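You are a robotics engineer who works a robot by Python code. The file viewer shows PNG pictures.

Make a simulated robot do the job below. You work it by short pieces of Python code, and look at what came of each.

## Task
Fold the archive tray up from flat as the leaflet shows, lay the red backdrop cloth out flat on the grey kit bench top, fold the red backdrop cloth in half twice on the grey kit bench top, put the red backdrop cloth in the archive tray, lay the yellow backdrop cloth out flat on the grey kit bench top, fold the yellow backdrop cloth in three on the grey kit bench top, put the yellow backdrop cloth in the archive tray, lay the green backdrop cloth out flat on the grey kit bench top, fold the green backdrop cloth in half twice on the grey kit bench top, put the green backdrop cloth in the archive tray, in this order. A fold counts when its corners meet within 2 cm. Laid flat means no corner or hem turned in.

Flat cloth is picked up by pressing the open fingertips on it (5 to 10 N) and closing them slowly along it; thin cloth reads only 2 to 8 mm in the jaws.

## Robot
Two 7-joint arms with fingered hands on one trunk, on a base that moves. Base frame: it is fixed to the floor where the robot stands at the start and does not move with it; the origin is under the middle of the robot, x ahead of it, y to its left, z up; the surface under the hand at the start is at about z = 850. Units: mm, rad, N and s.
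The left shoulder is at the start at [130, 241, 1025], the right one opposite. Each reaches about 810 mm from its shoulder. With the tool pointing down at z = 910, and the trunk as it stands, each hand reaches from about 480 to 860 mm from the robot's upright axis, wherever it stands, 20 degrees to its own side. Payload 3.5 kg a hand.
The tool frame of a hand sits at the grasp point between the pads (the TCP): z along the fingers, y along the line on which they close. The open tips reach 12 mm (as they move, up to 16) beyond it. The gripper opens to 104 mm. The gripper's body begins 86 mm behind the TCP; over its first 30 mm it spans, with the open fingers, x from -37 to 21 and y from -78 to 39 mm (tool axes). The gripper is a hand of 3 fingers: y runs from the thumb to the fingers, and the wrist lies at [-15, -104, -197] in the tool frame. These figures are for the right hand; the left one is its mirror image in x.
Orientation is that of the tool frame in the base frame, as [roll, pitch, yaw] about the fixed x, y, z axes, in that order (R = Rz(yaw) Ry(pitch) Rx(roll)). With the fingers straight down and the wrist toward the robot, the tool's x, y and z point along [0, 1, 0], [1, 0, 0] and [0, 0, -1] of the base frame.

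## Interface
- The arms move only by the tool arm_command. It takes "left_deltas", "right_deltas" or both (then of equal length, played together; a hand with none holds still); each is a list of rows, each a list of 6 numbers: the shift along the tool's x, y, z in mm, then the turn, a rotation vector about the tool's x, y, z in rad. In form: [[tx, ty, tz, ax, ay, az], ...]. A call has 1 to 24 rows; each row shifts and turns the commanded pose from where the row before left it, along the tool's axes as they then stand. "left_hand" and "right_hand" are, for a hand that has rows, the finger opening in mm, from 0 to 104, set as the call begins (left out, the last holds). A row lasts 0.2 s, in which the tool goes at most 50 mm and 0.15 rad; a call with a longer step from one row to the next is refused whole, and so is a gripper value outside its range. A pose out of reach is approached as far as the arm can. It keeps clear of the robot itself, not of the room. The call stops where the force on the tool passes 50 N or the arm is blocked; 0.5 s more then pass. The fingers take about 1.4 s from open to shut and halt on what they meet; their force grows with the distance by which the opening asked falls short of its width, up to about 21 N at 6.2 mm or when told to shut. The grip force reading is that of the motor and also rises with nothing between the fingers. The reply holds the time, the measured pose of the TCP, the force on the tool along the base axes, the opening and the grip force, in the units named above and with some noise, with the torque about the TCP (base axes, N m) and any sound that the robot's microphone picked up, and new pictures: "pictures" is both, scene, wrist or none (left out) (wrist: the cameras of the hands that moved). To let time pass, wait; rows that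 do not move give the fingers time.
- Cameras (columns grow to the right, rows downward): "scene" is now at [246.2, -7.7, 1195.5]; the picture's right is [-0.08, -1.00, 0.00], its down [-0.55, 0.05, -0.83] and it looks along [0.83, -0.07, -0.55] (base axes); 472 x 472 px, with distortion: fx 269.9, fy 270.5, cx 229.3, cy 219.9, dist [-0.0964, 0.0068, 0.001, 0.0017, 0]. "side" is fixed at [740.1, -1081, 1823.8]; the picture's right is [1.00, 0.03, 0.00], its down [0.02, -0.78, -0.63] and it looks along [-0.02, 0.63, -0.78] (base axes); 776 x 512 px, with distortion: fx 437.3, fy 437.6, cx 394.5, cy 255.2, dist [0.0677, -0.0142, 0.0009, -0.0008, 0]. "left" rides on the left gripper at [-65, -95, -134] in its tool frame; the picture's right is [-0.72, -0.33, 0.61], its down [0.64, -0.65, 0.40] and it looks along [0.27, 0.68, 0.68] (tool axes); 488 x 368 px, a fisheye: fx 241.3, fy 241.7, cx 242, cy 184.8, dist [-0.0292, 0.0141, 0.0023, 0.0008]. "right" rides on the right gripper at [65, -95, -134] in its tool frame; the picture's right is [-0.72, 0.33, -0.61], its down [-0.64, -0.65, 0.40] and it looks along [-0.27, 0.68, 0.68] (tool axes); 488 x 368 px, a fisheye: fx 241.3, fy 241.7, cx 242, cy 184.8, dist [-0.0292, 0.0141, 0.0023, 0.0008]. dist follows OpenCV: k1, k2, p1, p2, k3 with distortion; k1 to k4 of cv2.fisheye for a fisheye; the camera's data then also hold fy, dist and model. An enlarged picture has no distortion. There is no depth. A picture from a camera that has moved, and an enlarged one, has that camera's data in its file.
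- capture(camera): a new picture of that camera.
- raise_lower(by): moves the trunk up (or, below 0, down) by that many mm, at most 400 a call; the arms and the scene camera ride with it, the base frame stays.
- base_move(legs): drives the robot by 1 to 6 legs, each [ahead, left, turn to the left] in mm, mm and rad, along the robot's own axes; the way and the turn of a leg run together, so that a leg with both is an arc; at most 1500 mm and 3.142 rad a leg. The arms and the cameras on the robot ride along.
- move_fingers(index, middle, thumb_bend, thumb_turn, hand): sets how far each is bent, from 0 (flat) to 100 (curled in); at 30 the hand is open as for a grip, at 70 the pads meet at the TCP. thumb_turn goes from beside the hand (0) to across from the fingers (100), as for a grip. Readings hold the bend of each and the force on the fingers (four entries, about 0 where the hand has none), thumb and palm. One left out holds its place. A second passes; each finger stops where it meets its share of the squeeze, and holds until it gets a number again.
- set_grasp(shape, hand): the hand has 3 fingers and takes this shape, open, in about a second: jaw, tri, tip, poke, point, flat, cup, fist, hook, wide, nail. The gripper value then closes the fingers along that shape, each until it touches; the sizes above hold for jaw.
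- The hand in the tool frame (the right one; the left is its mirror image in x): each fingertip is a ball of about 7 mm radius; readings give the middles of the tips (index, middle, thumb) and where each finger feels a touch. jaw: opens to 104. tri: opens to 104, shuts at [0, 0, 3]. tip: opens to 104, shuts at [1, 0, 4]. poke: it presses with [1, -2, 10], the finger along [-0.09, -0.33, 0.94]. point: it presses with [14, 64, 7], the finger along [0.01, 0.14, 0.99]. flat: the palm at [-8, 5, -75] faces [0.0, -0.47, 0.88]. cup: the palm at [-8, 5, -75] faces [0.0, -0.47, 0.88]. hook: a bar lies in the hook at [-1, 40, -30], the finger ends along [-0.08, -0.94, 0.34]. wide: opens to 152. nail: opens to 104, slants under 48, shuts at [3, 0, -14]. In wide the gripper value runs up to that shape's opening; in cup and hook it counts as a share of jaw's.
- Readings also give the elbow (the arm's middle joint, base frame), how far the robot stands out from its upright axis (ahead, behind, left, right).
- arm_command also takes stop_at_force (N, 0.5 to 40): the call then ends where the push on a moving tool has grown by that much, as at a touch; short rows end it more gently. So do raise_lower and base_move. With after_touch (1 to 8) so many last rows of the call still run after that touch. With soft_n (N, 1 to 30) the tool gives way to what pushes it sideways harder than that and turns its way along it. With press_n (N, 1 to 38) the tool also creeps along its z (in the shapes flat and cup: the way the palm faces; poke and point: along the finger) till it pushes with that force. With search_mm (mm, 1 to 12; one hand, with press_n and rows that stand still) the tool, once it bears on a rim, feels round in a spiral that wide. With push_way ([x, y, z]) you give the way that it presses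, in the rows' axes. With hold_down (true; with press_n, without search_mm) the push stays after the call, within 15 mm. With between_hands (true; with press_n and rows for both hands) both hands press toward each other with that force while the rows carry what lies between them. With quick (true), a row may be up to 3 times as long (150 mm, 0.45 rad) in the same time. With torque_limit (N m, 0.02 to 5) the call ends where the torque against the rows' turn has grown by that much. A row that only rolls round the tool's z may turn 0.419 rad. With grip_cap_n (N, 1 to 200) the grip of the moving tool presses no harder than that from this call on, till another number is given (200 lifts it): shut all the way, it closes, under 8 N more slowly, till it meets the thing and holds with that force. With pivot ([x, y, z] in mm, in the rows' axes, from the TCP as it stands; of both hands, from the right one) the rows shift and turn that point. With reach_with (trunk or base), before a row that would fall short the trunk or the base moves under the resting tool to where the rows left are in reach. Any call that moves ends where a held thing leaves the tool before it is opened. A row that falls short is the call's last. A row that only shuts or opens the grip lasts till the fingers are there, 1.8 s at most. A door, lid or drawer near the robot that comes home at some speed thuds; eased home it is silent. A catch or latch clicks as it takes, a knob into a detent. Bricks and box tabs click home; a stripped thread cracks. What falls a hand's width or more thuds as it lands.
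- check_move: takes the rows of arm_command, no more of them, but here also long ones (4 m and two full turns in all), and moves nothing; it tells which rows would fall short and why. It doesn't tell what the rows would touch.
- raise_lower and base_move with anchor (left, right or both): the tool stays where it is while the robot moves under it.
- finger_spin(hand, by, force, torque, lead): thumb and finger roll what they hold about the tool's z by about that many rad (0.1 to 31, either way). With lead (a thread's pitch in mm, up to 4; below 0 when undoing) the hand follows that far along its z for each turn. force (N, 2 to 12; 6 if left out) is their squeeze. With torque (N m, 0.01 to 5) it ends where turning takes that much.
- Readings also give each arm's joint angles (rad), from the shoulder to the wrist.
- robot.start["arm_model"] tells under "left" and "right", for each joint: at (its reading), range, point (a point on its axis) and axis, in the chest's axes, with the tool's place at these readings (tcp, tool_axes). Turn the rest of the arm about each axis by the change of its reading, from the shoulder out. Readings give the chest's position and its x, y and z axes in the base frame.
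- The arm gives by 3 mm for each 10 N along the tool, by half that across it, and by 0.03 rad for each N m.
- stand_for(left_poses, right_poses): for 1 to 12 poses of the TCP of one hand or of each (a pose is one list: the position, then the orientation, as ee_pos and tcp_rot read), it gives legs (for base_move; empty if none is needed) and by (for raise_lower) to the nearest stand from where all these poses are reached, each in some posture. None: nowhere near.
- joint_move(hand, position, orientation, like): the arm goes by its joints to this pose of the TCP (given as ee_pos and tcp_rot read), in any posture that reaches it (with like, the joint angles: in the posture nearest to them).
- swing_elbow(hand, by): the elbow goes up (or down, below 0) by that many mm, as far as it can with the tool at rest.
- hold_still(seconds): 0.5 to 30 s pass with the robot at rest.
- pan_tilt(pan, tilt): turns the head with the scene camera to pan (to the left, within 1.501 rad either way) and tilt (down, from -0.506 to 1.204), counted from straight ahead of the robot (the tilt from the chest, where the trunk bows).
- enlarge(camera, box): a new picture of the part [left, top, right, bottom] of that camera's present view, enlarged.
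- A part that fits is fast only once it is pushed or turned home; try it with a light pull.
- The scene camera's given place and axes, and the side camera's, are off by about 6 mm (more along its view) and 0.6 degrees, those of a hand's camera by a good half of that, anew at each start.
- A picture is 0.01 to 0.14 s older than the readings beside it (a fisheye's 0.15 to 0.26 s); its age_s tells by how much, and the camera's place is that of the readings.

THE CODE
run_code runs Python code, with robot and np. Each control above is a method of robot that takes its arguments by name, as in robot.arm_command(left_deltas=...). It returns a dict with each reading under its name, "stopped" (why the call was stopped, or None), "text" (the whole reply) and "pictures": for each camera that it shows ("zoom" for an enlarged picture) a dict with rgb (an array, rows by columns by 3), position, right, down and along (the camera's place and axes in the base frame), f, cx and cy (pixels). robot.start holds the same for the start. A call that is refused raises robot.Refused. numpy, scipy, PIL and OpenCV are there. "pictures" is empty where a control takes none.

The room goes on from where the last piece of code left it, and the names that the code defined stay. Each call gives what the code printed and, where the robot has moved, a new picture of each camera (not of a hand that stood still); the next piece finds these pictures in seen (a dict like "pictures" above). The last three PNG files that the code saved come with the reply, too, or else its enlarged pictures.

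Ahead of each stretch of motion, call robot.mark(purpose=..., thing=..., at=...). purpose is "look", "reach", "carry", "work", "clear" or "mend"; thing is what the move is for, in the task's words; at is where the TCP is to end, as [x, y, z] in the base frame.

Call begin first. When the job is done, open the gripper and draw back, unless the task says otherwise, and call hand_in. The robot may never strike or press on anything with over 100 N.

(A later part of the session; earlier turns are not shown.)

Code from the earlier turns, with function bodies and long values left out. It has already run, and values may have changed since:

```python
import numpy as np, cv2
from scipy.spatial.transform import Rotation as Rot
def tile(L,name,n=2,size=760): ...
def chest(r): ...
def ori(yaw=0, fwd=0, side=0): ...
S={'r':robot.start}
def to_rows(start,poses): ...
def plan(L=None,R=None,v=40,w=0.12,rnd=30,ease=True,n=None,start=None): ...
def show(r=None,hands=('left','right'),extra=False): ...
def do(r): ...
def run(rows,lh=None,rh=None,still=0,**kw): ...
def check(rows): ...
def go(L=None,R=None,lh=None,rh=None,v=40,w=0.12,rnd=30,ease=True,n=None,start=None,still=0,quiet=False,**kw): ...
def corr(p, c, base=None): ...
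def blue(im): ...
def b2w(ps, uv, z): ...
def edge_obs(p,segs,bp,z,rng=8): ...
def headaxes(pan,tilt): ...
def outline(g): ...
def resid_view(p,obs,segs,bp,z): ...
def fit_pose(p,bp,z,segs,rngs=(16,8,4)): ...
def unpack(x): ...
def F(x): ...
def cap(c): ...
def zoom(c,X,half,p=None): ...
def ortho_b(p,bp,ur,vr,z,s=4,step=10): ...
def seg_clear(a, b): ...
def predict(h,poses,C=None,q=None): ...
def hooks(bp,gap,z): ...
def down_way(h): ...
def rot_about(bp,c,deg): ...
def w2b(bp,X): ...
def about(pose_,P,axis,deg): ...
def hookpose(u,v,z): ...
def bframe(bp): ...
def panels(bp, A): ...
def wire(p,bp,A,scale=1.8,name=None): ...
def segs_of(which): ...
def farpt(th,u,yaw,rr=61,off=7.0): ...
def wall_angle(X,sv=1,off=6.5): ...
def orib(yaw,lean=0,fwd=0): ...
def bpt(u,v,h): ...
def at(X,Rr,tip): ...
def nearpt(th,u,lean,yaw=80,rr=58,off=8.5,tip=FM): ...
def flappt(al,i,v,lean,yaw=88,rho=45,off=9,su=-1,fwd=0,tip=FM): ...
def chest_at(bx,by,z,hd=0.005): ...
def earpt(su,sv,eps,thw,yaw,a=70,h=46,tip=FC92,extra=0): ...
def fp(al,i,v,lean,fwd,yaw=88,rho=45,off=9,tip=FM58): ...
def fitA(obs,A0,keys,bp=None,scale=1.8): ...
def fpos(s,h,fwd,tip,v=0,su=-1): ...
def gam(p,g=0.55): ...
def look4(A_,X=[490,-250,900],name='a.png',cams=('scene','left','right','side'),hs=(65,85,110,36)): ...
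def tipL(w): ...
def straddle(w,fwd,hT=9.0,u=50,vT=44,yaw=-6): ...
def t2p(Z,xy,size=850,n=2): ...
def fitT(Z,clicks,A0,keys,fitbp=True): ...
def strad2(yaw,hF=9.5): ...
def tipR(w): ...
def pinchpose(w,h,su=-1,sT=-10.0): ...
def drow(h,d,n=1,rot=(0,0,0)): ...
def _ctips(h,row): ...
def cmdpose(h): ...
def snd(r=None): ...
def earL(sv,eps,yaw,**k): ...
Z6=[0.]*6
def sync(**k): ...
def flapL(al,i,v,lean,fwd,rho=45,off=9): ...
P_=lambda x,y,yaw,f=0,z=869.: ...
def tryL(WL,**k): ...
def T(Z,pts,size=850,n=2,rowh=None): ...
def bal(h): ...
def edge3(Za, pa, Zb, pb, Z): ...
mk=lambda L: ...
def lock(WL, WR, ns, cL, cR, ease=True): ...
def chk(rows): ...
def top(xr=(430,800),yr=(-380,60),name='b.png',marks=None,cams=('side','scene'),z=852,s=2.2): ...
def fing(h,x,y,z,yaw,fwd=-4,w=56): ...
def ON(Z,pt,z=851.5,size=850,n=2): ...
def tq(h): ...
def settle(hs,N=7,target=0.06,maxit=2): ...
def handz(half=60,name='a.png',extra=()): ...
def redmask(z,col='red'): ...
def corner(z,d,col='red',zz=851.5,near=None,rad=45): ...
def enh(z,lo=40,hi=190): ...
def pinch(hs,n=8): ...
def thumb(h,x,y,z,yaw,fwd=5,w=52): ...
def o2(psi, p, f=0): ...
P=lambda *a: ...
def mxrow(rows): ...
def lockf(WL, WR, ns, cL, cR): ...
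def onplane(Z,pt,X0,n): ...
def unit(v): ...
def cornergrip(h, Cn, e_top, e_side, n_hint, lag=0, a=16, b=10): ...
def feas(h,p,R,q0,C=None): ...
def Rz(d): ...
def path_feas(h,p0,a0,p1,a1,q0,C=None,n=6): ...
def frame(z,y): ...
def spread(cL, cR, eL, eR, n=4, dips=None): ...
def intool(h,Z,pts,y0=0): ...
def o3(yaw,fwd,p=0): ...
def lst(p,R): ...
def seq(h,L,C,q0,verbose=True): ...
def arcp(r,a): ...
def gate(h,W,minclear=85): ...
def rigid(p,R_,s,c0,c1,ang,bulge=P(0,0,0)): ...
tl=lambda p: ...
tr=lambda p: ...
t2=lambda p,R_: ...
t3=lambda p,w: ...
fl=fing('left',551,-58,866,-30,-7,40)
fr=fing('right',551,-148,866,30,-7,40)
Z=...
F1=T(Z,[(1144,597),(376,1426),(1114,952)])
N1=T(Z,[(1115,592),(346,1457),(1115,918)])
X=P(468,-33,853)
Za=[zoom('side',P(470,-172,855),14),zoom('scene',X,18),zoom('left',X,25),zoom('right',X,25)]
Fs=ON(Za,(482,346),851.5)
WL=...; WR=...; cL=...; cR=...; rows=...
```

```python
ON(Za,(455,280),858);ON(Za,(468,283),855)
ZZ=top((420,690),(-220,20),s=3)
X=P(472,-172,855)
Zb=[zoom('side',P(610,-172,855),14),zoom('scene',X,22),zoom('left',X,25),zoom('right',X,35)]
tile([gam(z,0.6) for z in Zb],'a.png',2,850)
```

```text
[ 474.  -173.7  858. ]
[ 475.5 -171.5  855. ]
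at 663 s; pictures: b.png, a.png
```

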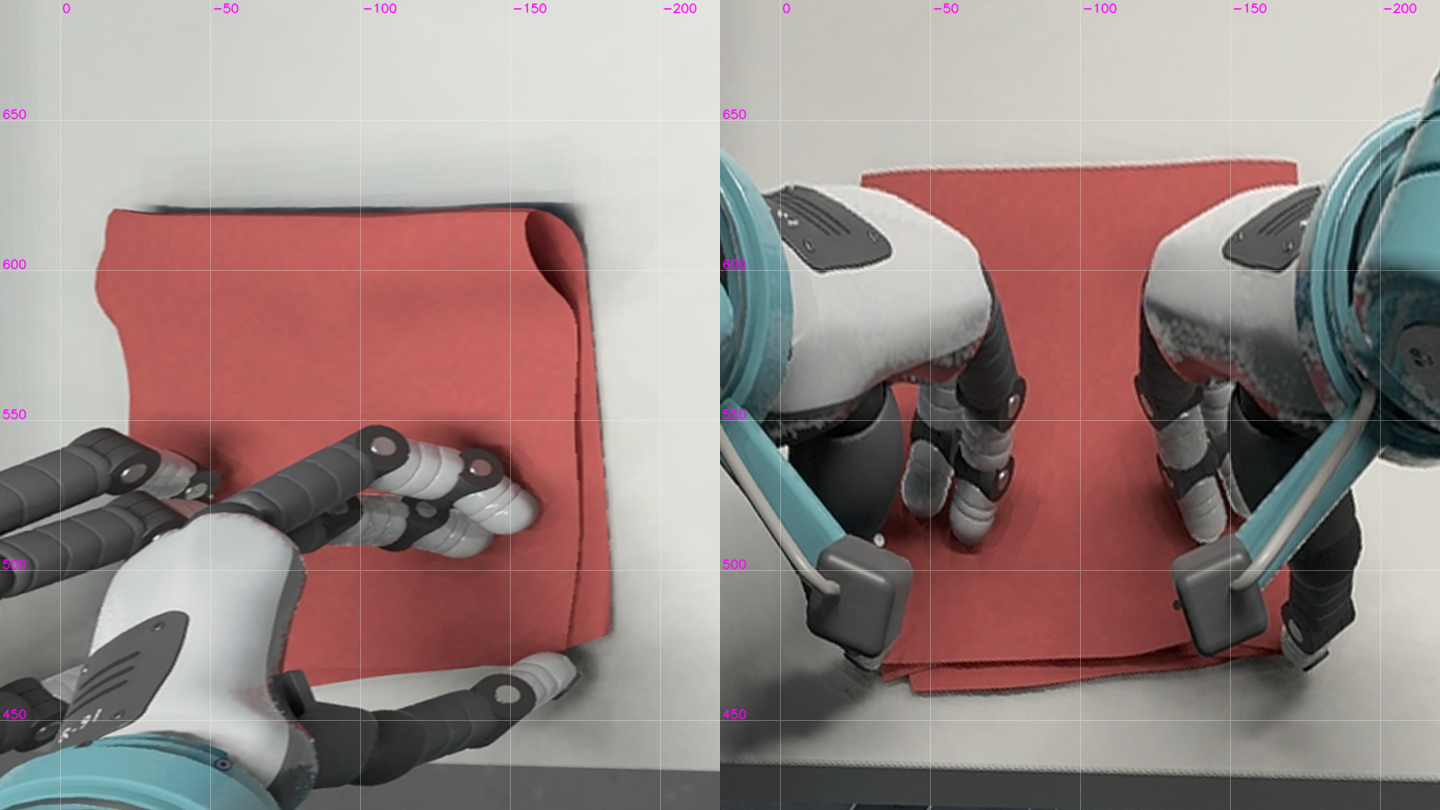

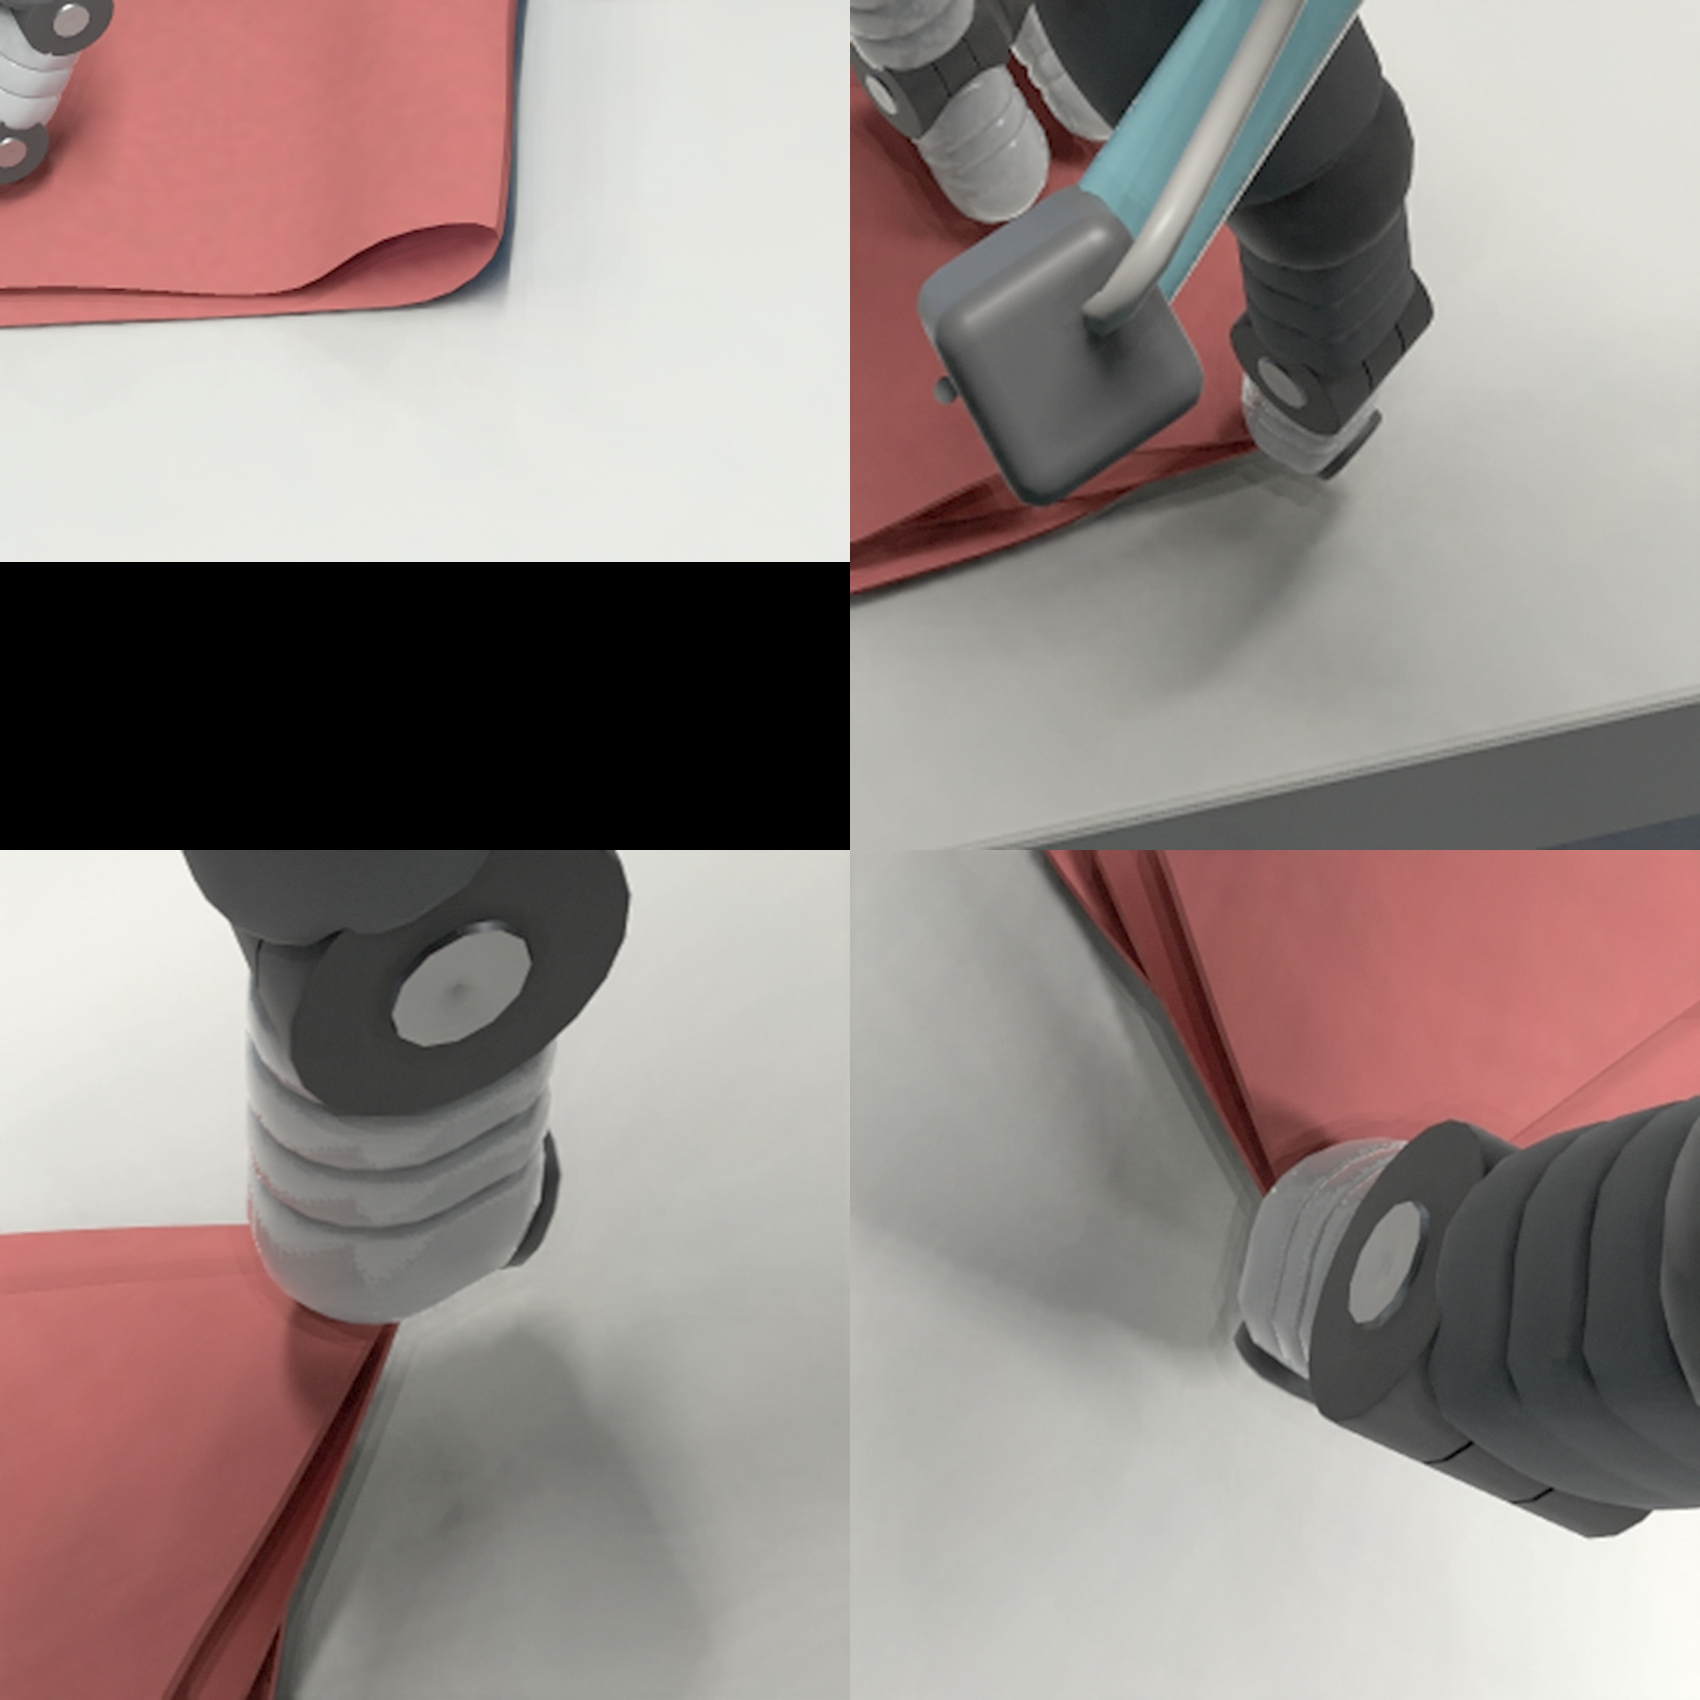

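```python
robot.mark(purpose='carry',thing='red backdrop cloth',at=[424,-46,868])
do(robot.arm_command(left_deltas=[Z6]*2+drow('left',[-66,0,0],8),right_deltas=[Z6]*2+drow('right',[-73,0,0],8),press_n=2.5))
show(S['r'])
ZZ=top((370,640),(-220,20),s=3)
Z=[zoom('side',P(450,-105,860),45),zoom('scene',P(450,-105,860),70),zoom('left',P(420,-80,855),110),zoom('right',P(420,-130,855),110)]
tile([gam(z,0.7) for z in Z],'a.png',2,850)
```

```text
t 665.5 stopped: None base [-9.4, -117.3, 0.005]
  left [424.8 -46.8 867.3] z [-0.1  0.1 -1. ] y [ 0.9 -0.5 -0.1] F [1.2, 0.1, 3.8] w 39.5 g 0.0 ff [0.0, 0.1, 0.0, 0.0, 0.0, 0.0]
  right [ 417.1 -160.6  867.4] z [-0.1 -0.1 -1. ] y [ 0.9  0.5 -0.1] F [1.4, 0.8, 2.3] w 39.2 g 0.1 ff [0.0, 0.0, 0.0, 0.2, 0.0, 0.1]
   left joints allow a turn about the tool's z of : [3.316, -1.047]
   right joints allow a turn about the tool's z of : [1.047, -3.316]
   stops so far : 1, the hardest at 67 N
at 666 s; pictures: scene, right, left, side, b.png, a.png
```

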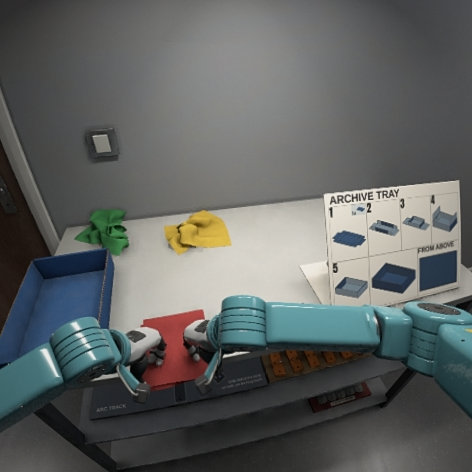

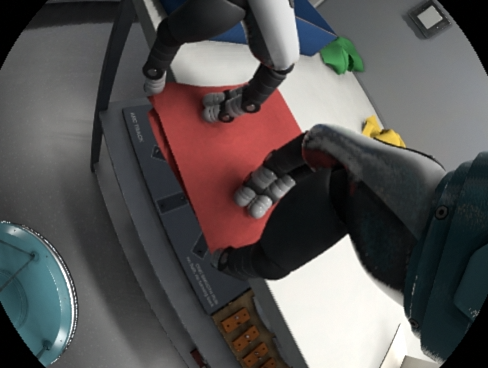

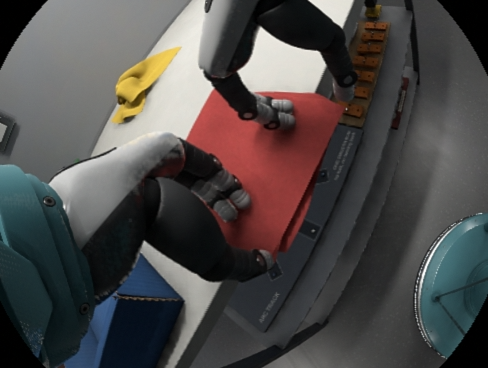

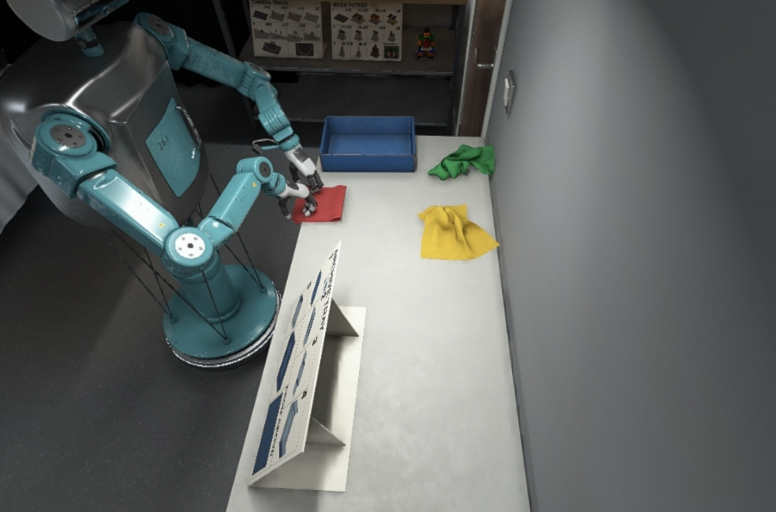

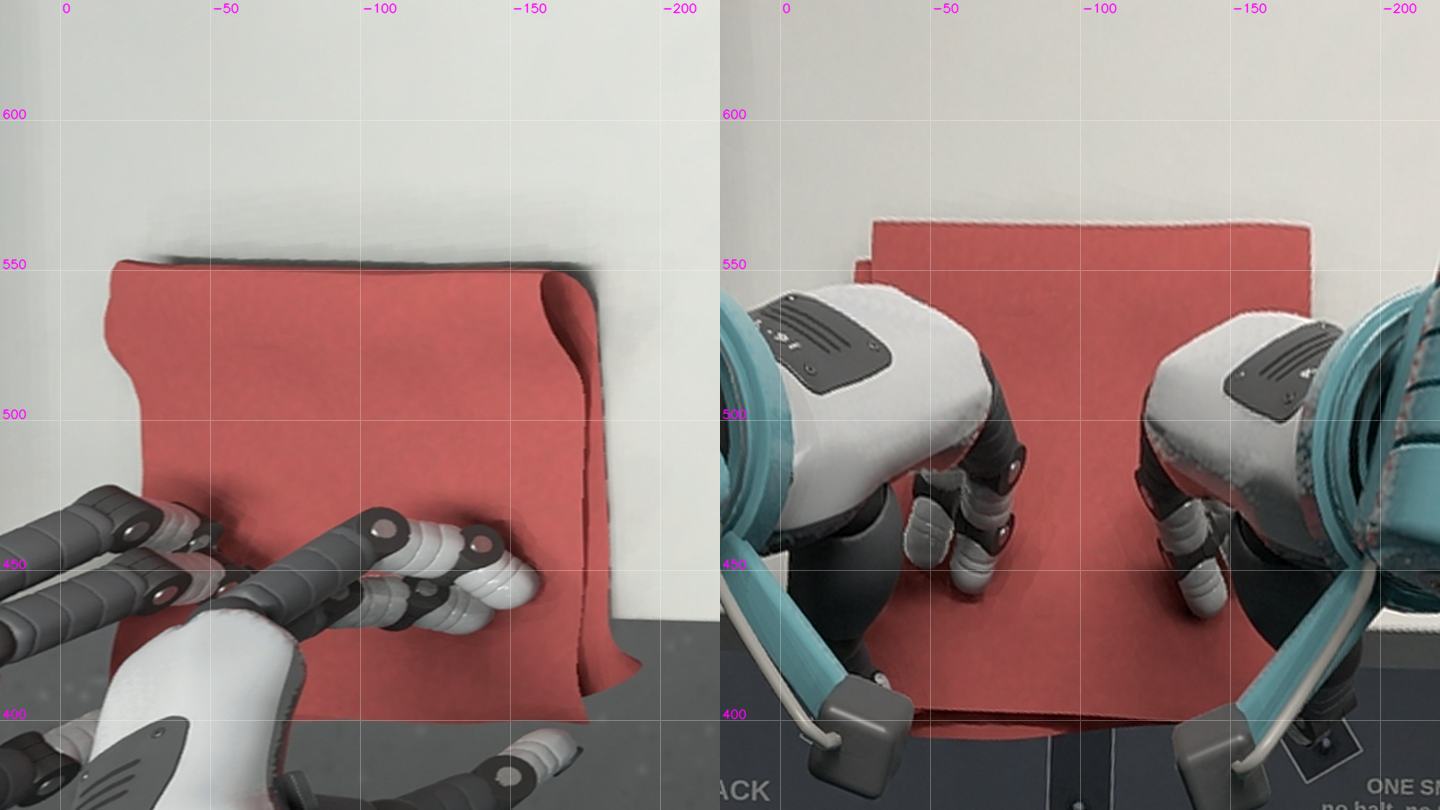

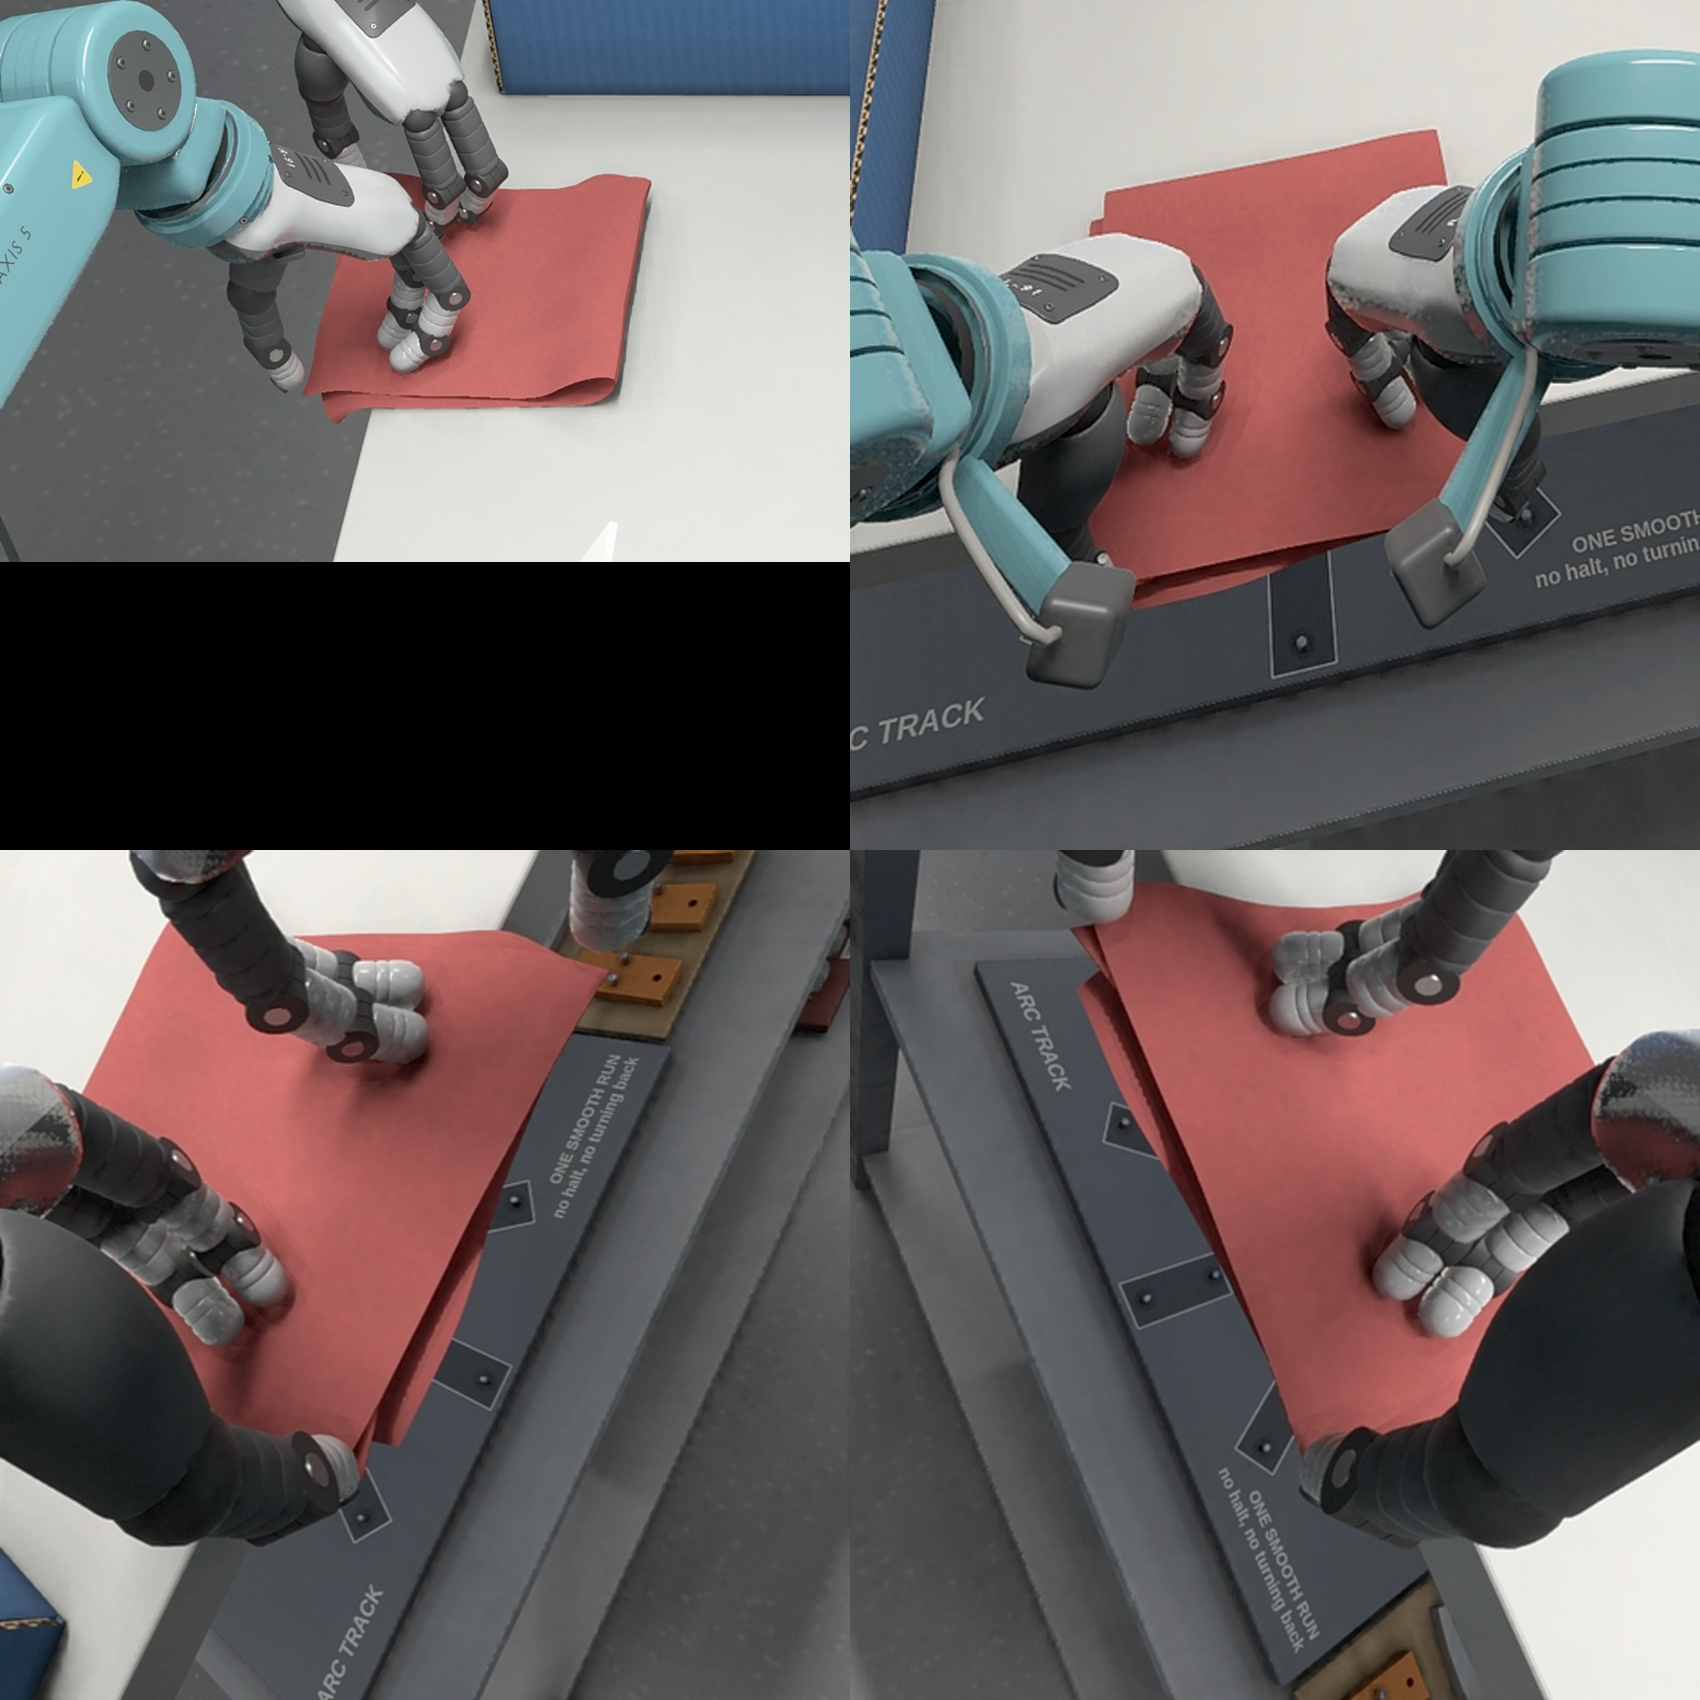

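```python
cL=cmdpose('left');cR=cmdpose('right')
def tp(h,X,R,w=40): return at(X,R,(tipL if h=='left' else tipR)(w)[0])
def oo(yaw,fwd,p): return ori(yaw,fwd)@Rot.from_rotvec([0,np.radians(p),0]).as_matrix()
WL=[tp('left',[396,-36,882],oo(-28,-3,-1)),tp('left',[368,-48,866],oo(-12,30,-12)),tp('left',[374,-57,824],o3(0,59,-20))]
WR=[tp('right',[390,-172,882],oo(28,-3,1)),tp('right',[368,-160,866],oo(12,30,12)),tp('right',[376,-151,824],o3(0,59,20))]
rows=lockf(WL,WR,[2,5,5],cL,cR)
ok=chk(rows) and gate('right',WR);print(seq('left',WL,chest(S['r']),S['r']['left_joint angles']))
if ok:
    robot.mark(purpose='reach',thing='red backdrop cloth',at=[420,-57,856])
    run(rows)
    show(S['r'])
    Z=[zoom('side',P(420,-105,850),40),zoom('scene',P(420,-105,850),75),zoom('left',P(410,-85,845),100),zoom('right',P(410,-125,845),100)]
    tile([gam(z,0.6) for z in Z],'a.png',2,850)
```

```text
13 rows [(np.float64(10.8), np.float64(0.142)), (np.float64(10.2), np.float64(0.142))] every row is in reach
left fingertips at the last pose, as now bent (base frame): [[402.0, -64.0, 871.0], [407.0, -48.0, 868.0], [374.0, -58.0, 824.0]]
right fingertips at the last pose, as now bent (base frame): [[403.0, -145.0, 871.0], [408.0, -161.0, 868.0], [376.0, -151.0, 823.0]]
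right [(0.0, 0.0, 0.5, 4.0, 267.0), (0.0, 0.0, 0.33, 4.0, 318.0), (0.0, 0.0, 0.73, 6.0, 318.0)]
[(0, np.float64(0.0), np.float64(0.49), 4, 428), (0, np.float64(0.0), np.float64(0.3), 4, 428), (0, np.float64(0.0), np.float64(0.77), 7, 424)]
t 669.1 stopped: None base [-9.5, -117.3, 0.005]
  left [385.6 -55.7 848.5] z [ 0.8 -0.3 -0.5] y [0.5 0.  0.9] F [-0.5, 0.0, -0.1] w 39.3 g 0.0 ff [0.1, 0.0, 0.1, 0.0, 0.1, 0.0]
  right [ 387.3 -153.3  847.3] z [ 0.8  0.3 -0.5] y [0.5 0.  0.9] F [-0.4, -0.4, 0.1] w 40.3 g 0.2 ff [0.0, 0.0, 0.0, 0.1, 0.0, 0.0]
   left joints allow a turn about the tool's z of : [4.887, -1.396]
   right joints allow a turn about the tool's z of : [1.745, -1.396]
   stops so far : 1, the hardest at 67 N
at 669 s; pictures: scene, right, left, side, a.png
```

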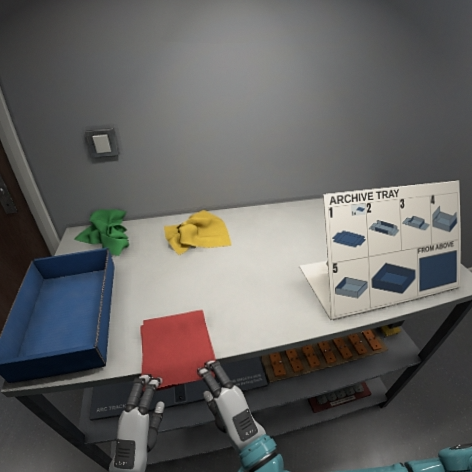

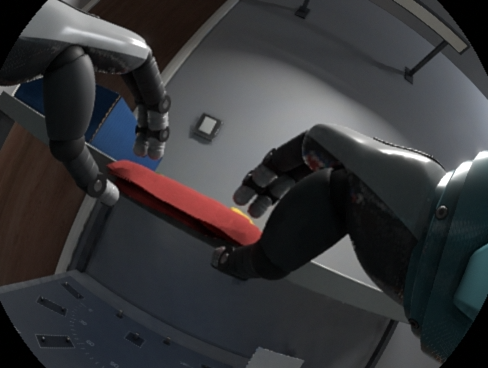

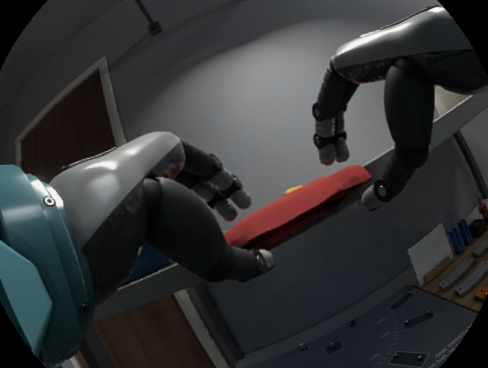

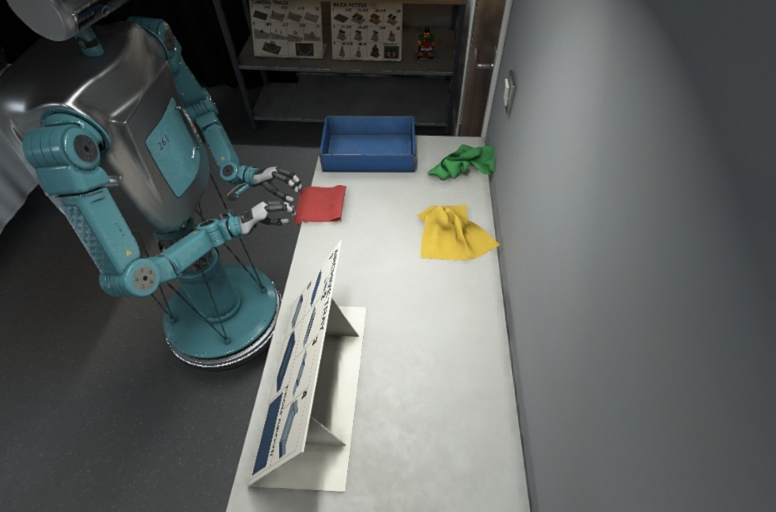

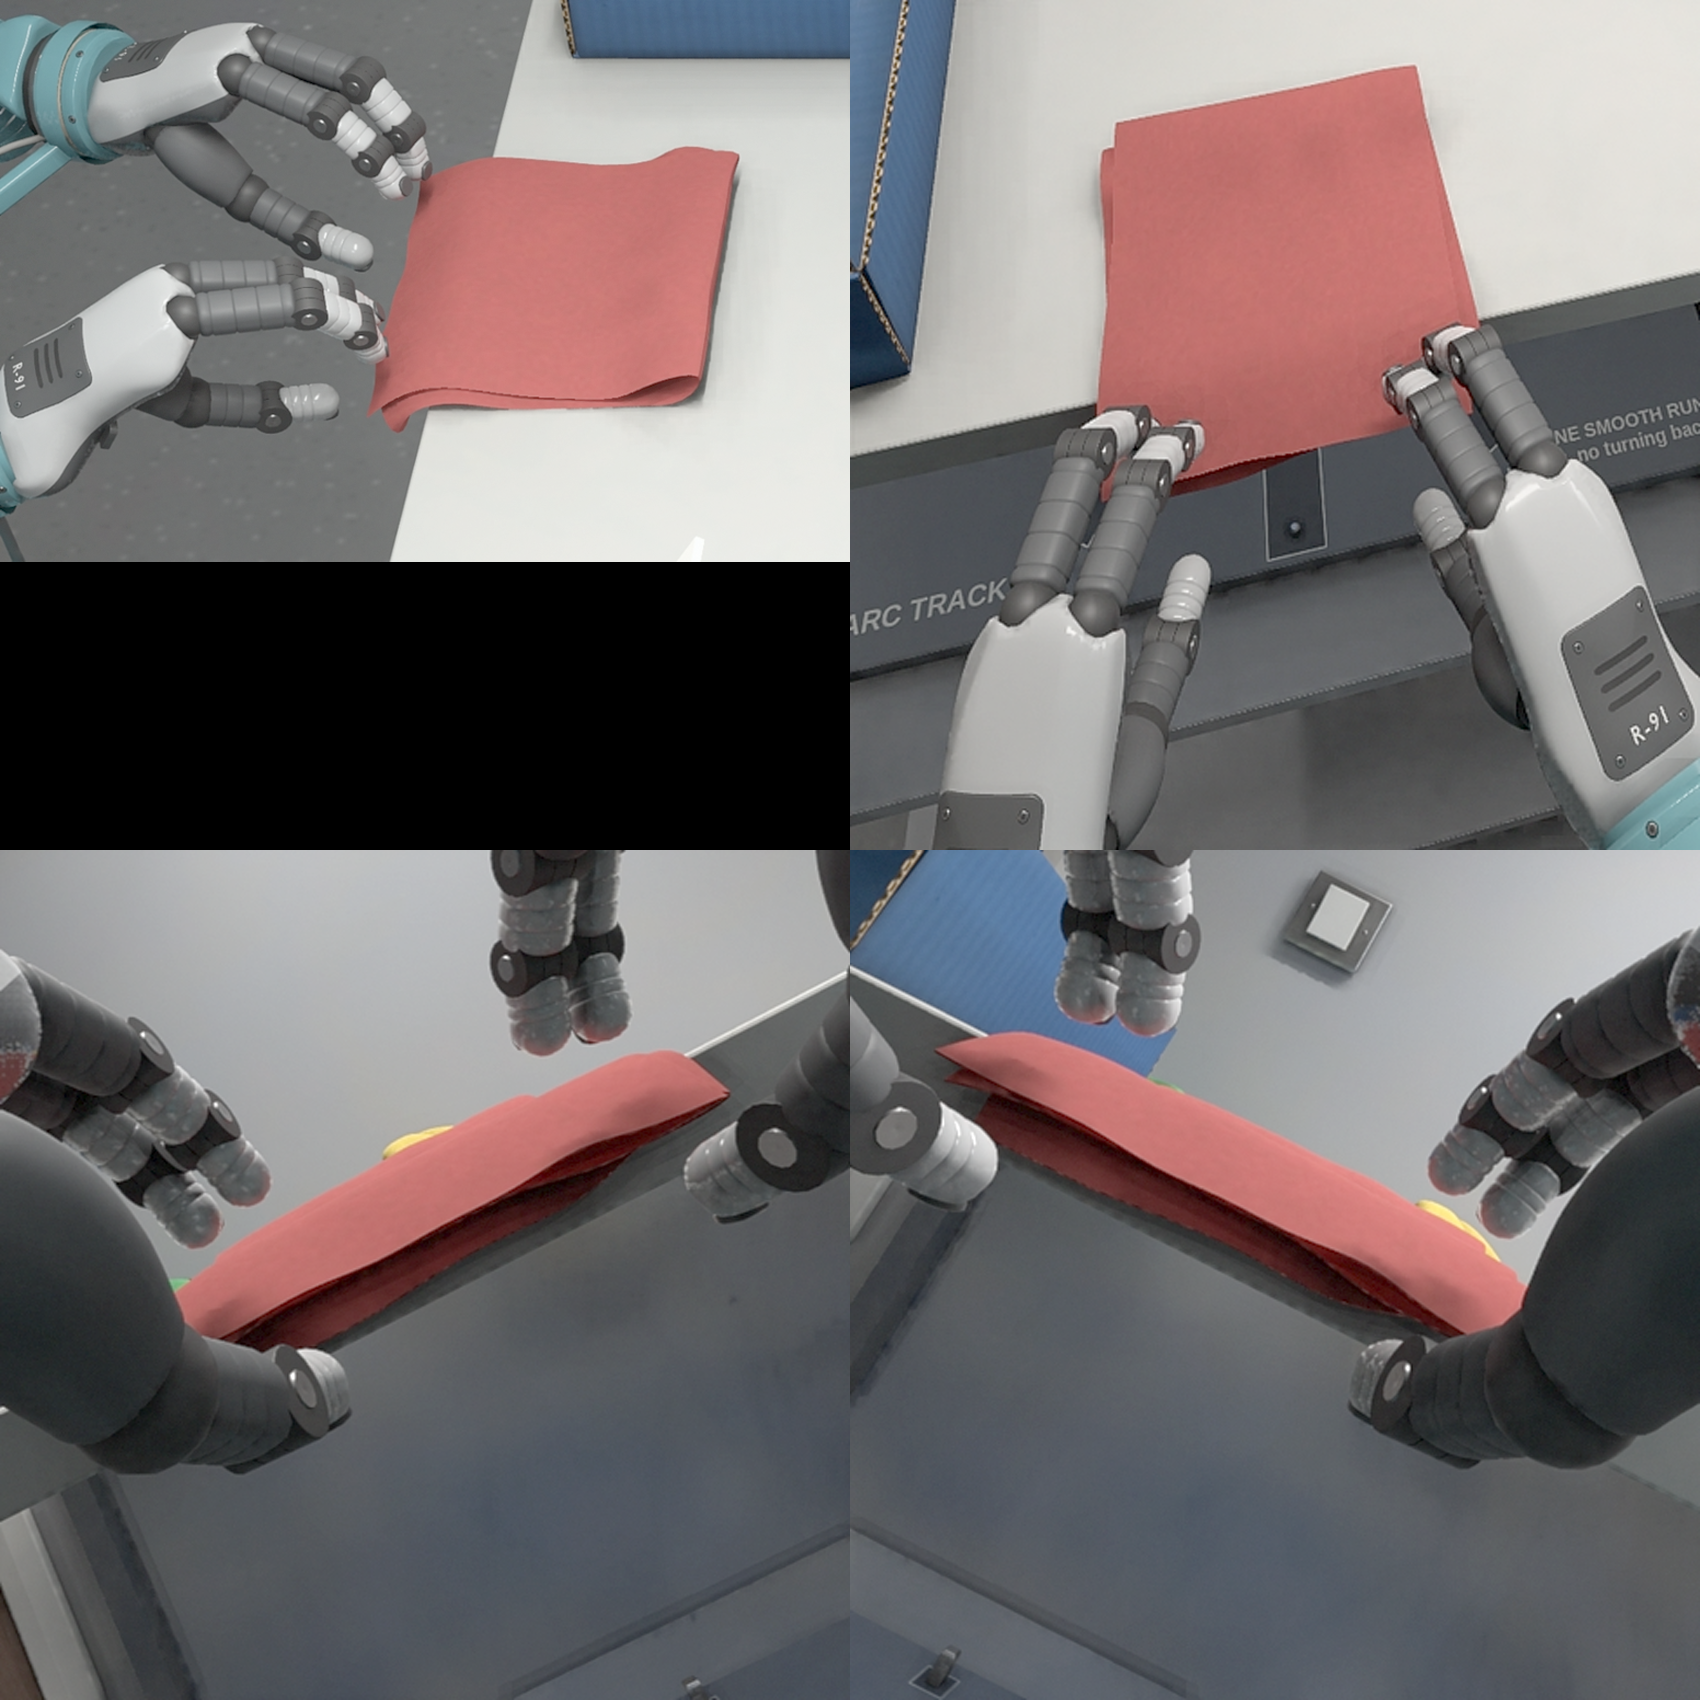

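```python
Z=[zoom('left',P(412,-140,838),45),zoom('right',P(412,-140,838),50),zoom('left',P(408,-70,838),50),zoom('right',P(408,-62,838),45)]
tile([gam(z,0.42) for z in Z],'a.png',2,850)
Zs=[zoom('side',P(412,-172,842),14)]
tile([gam(z,0.6) for z in Zs],'b.png',1,850)
```

```text
at 669 s; pictures: a.png, b.png
```

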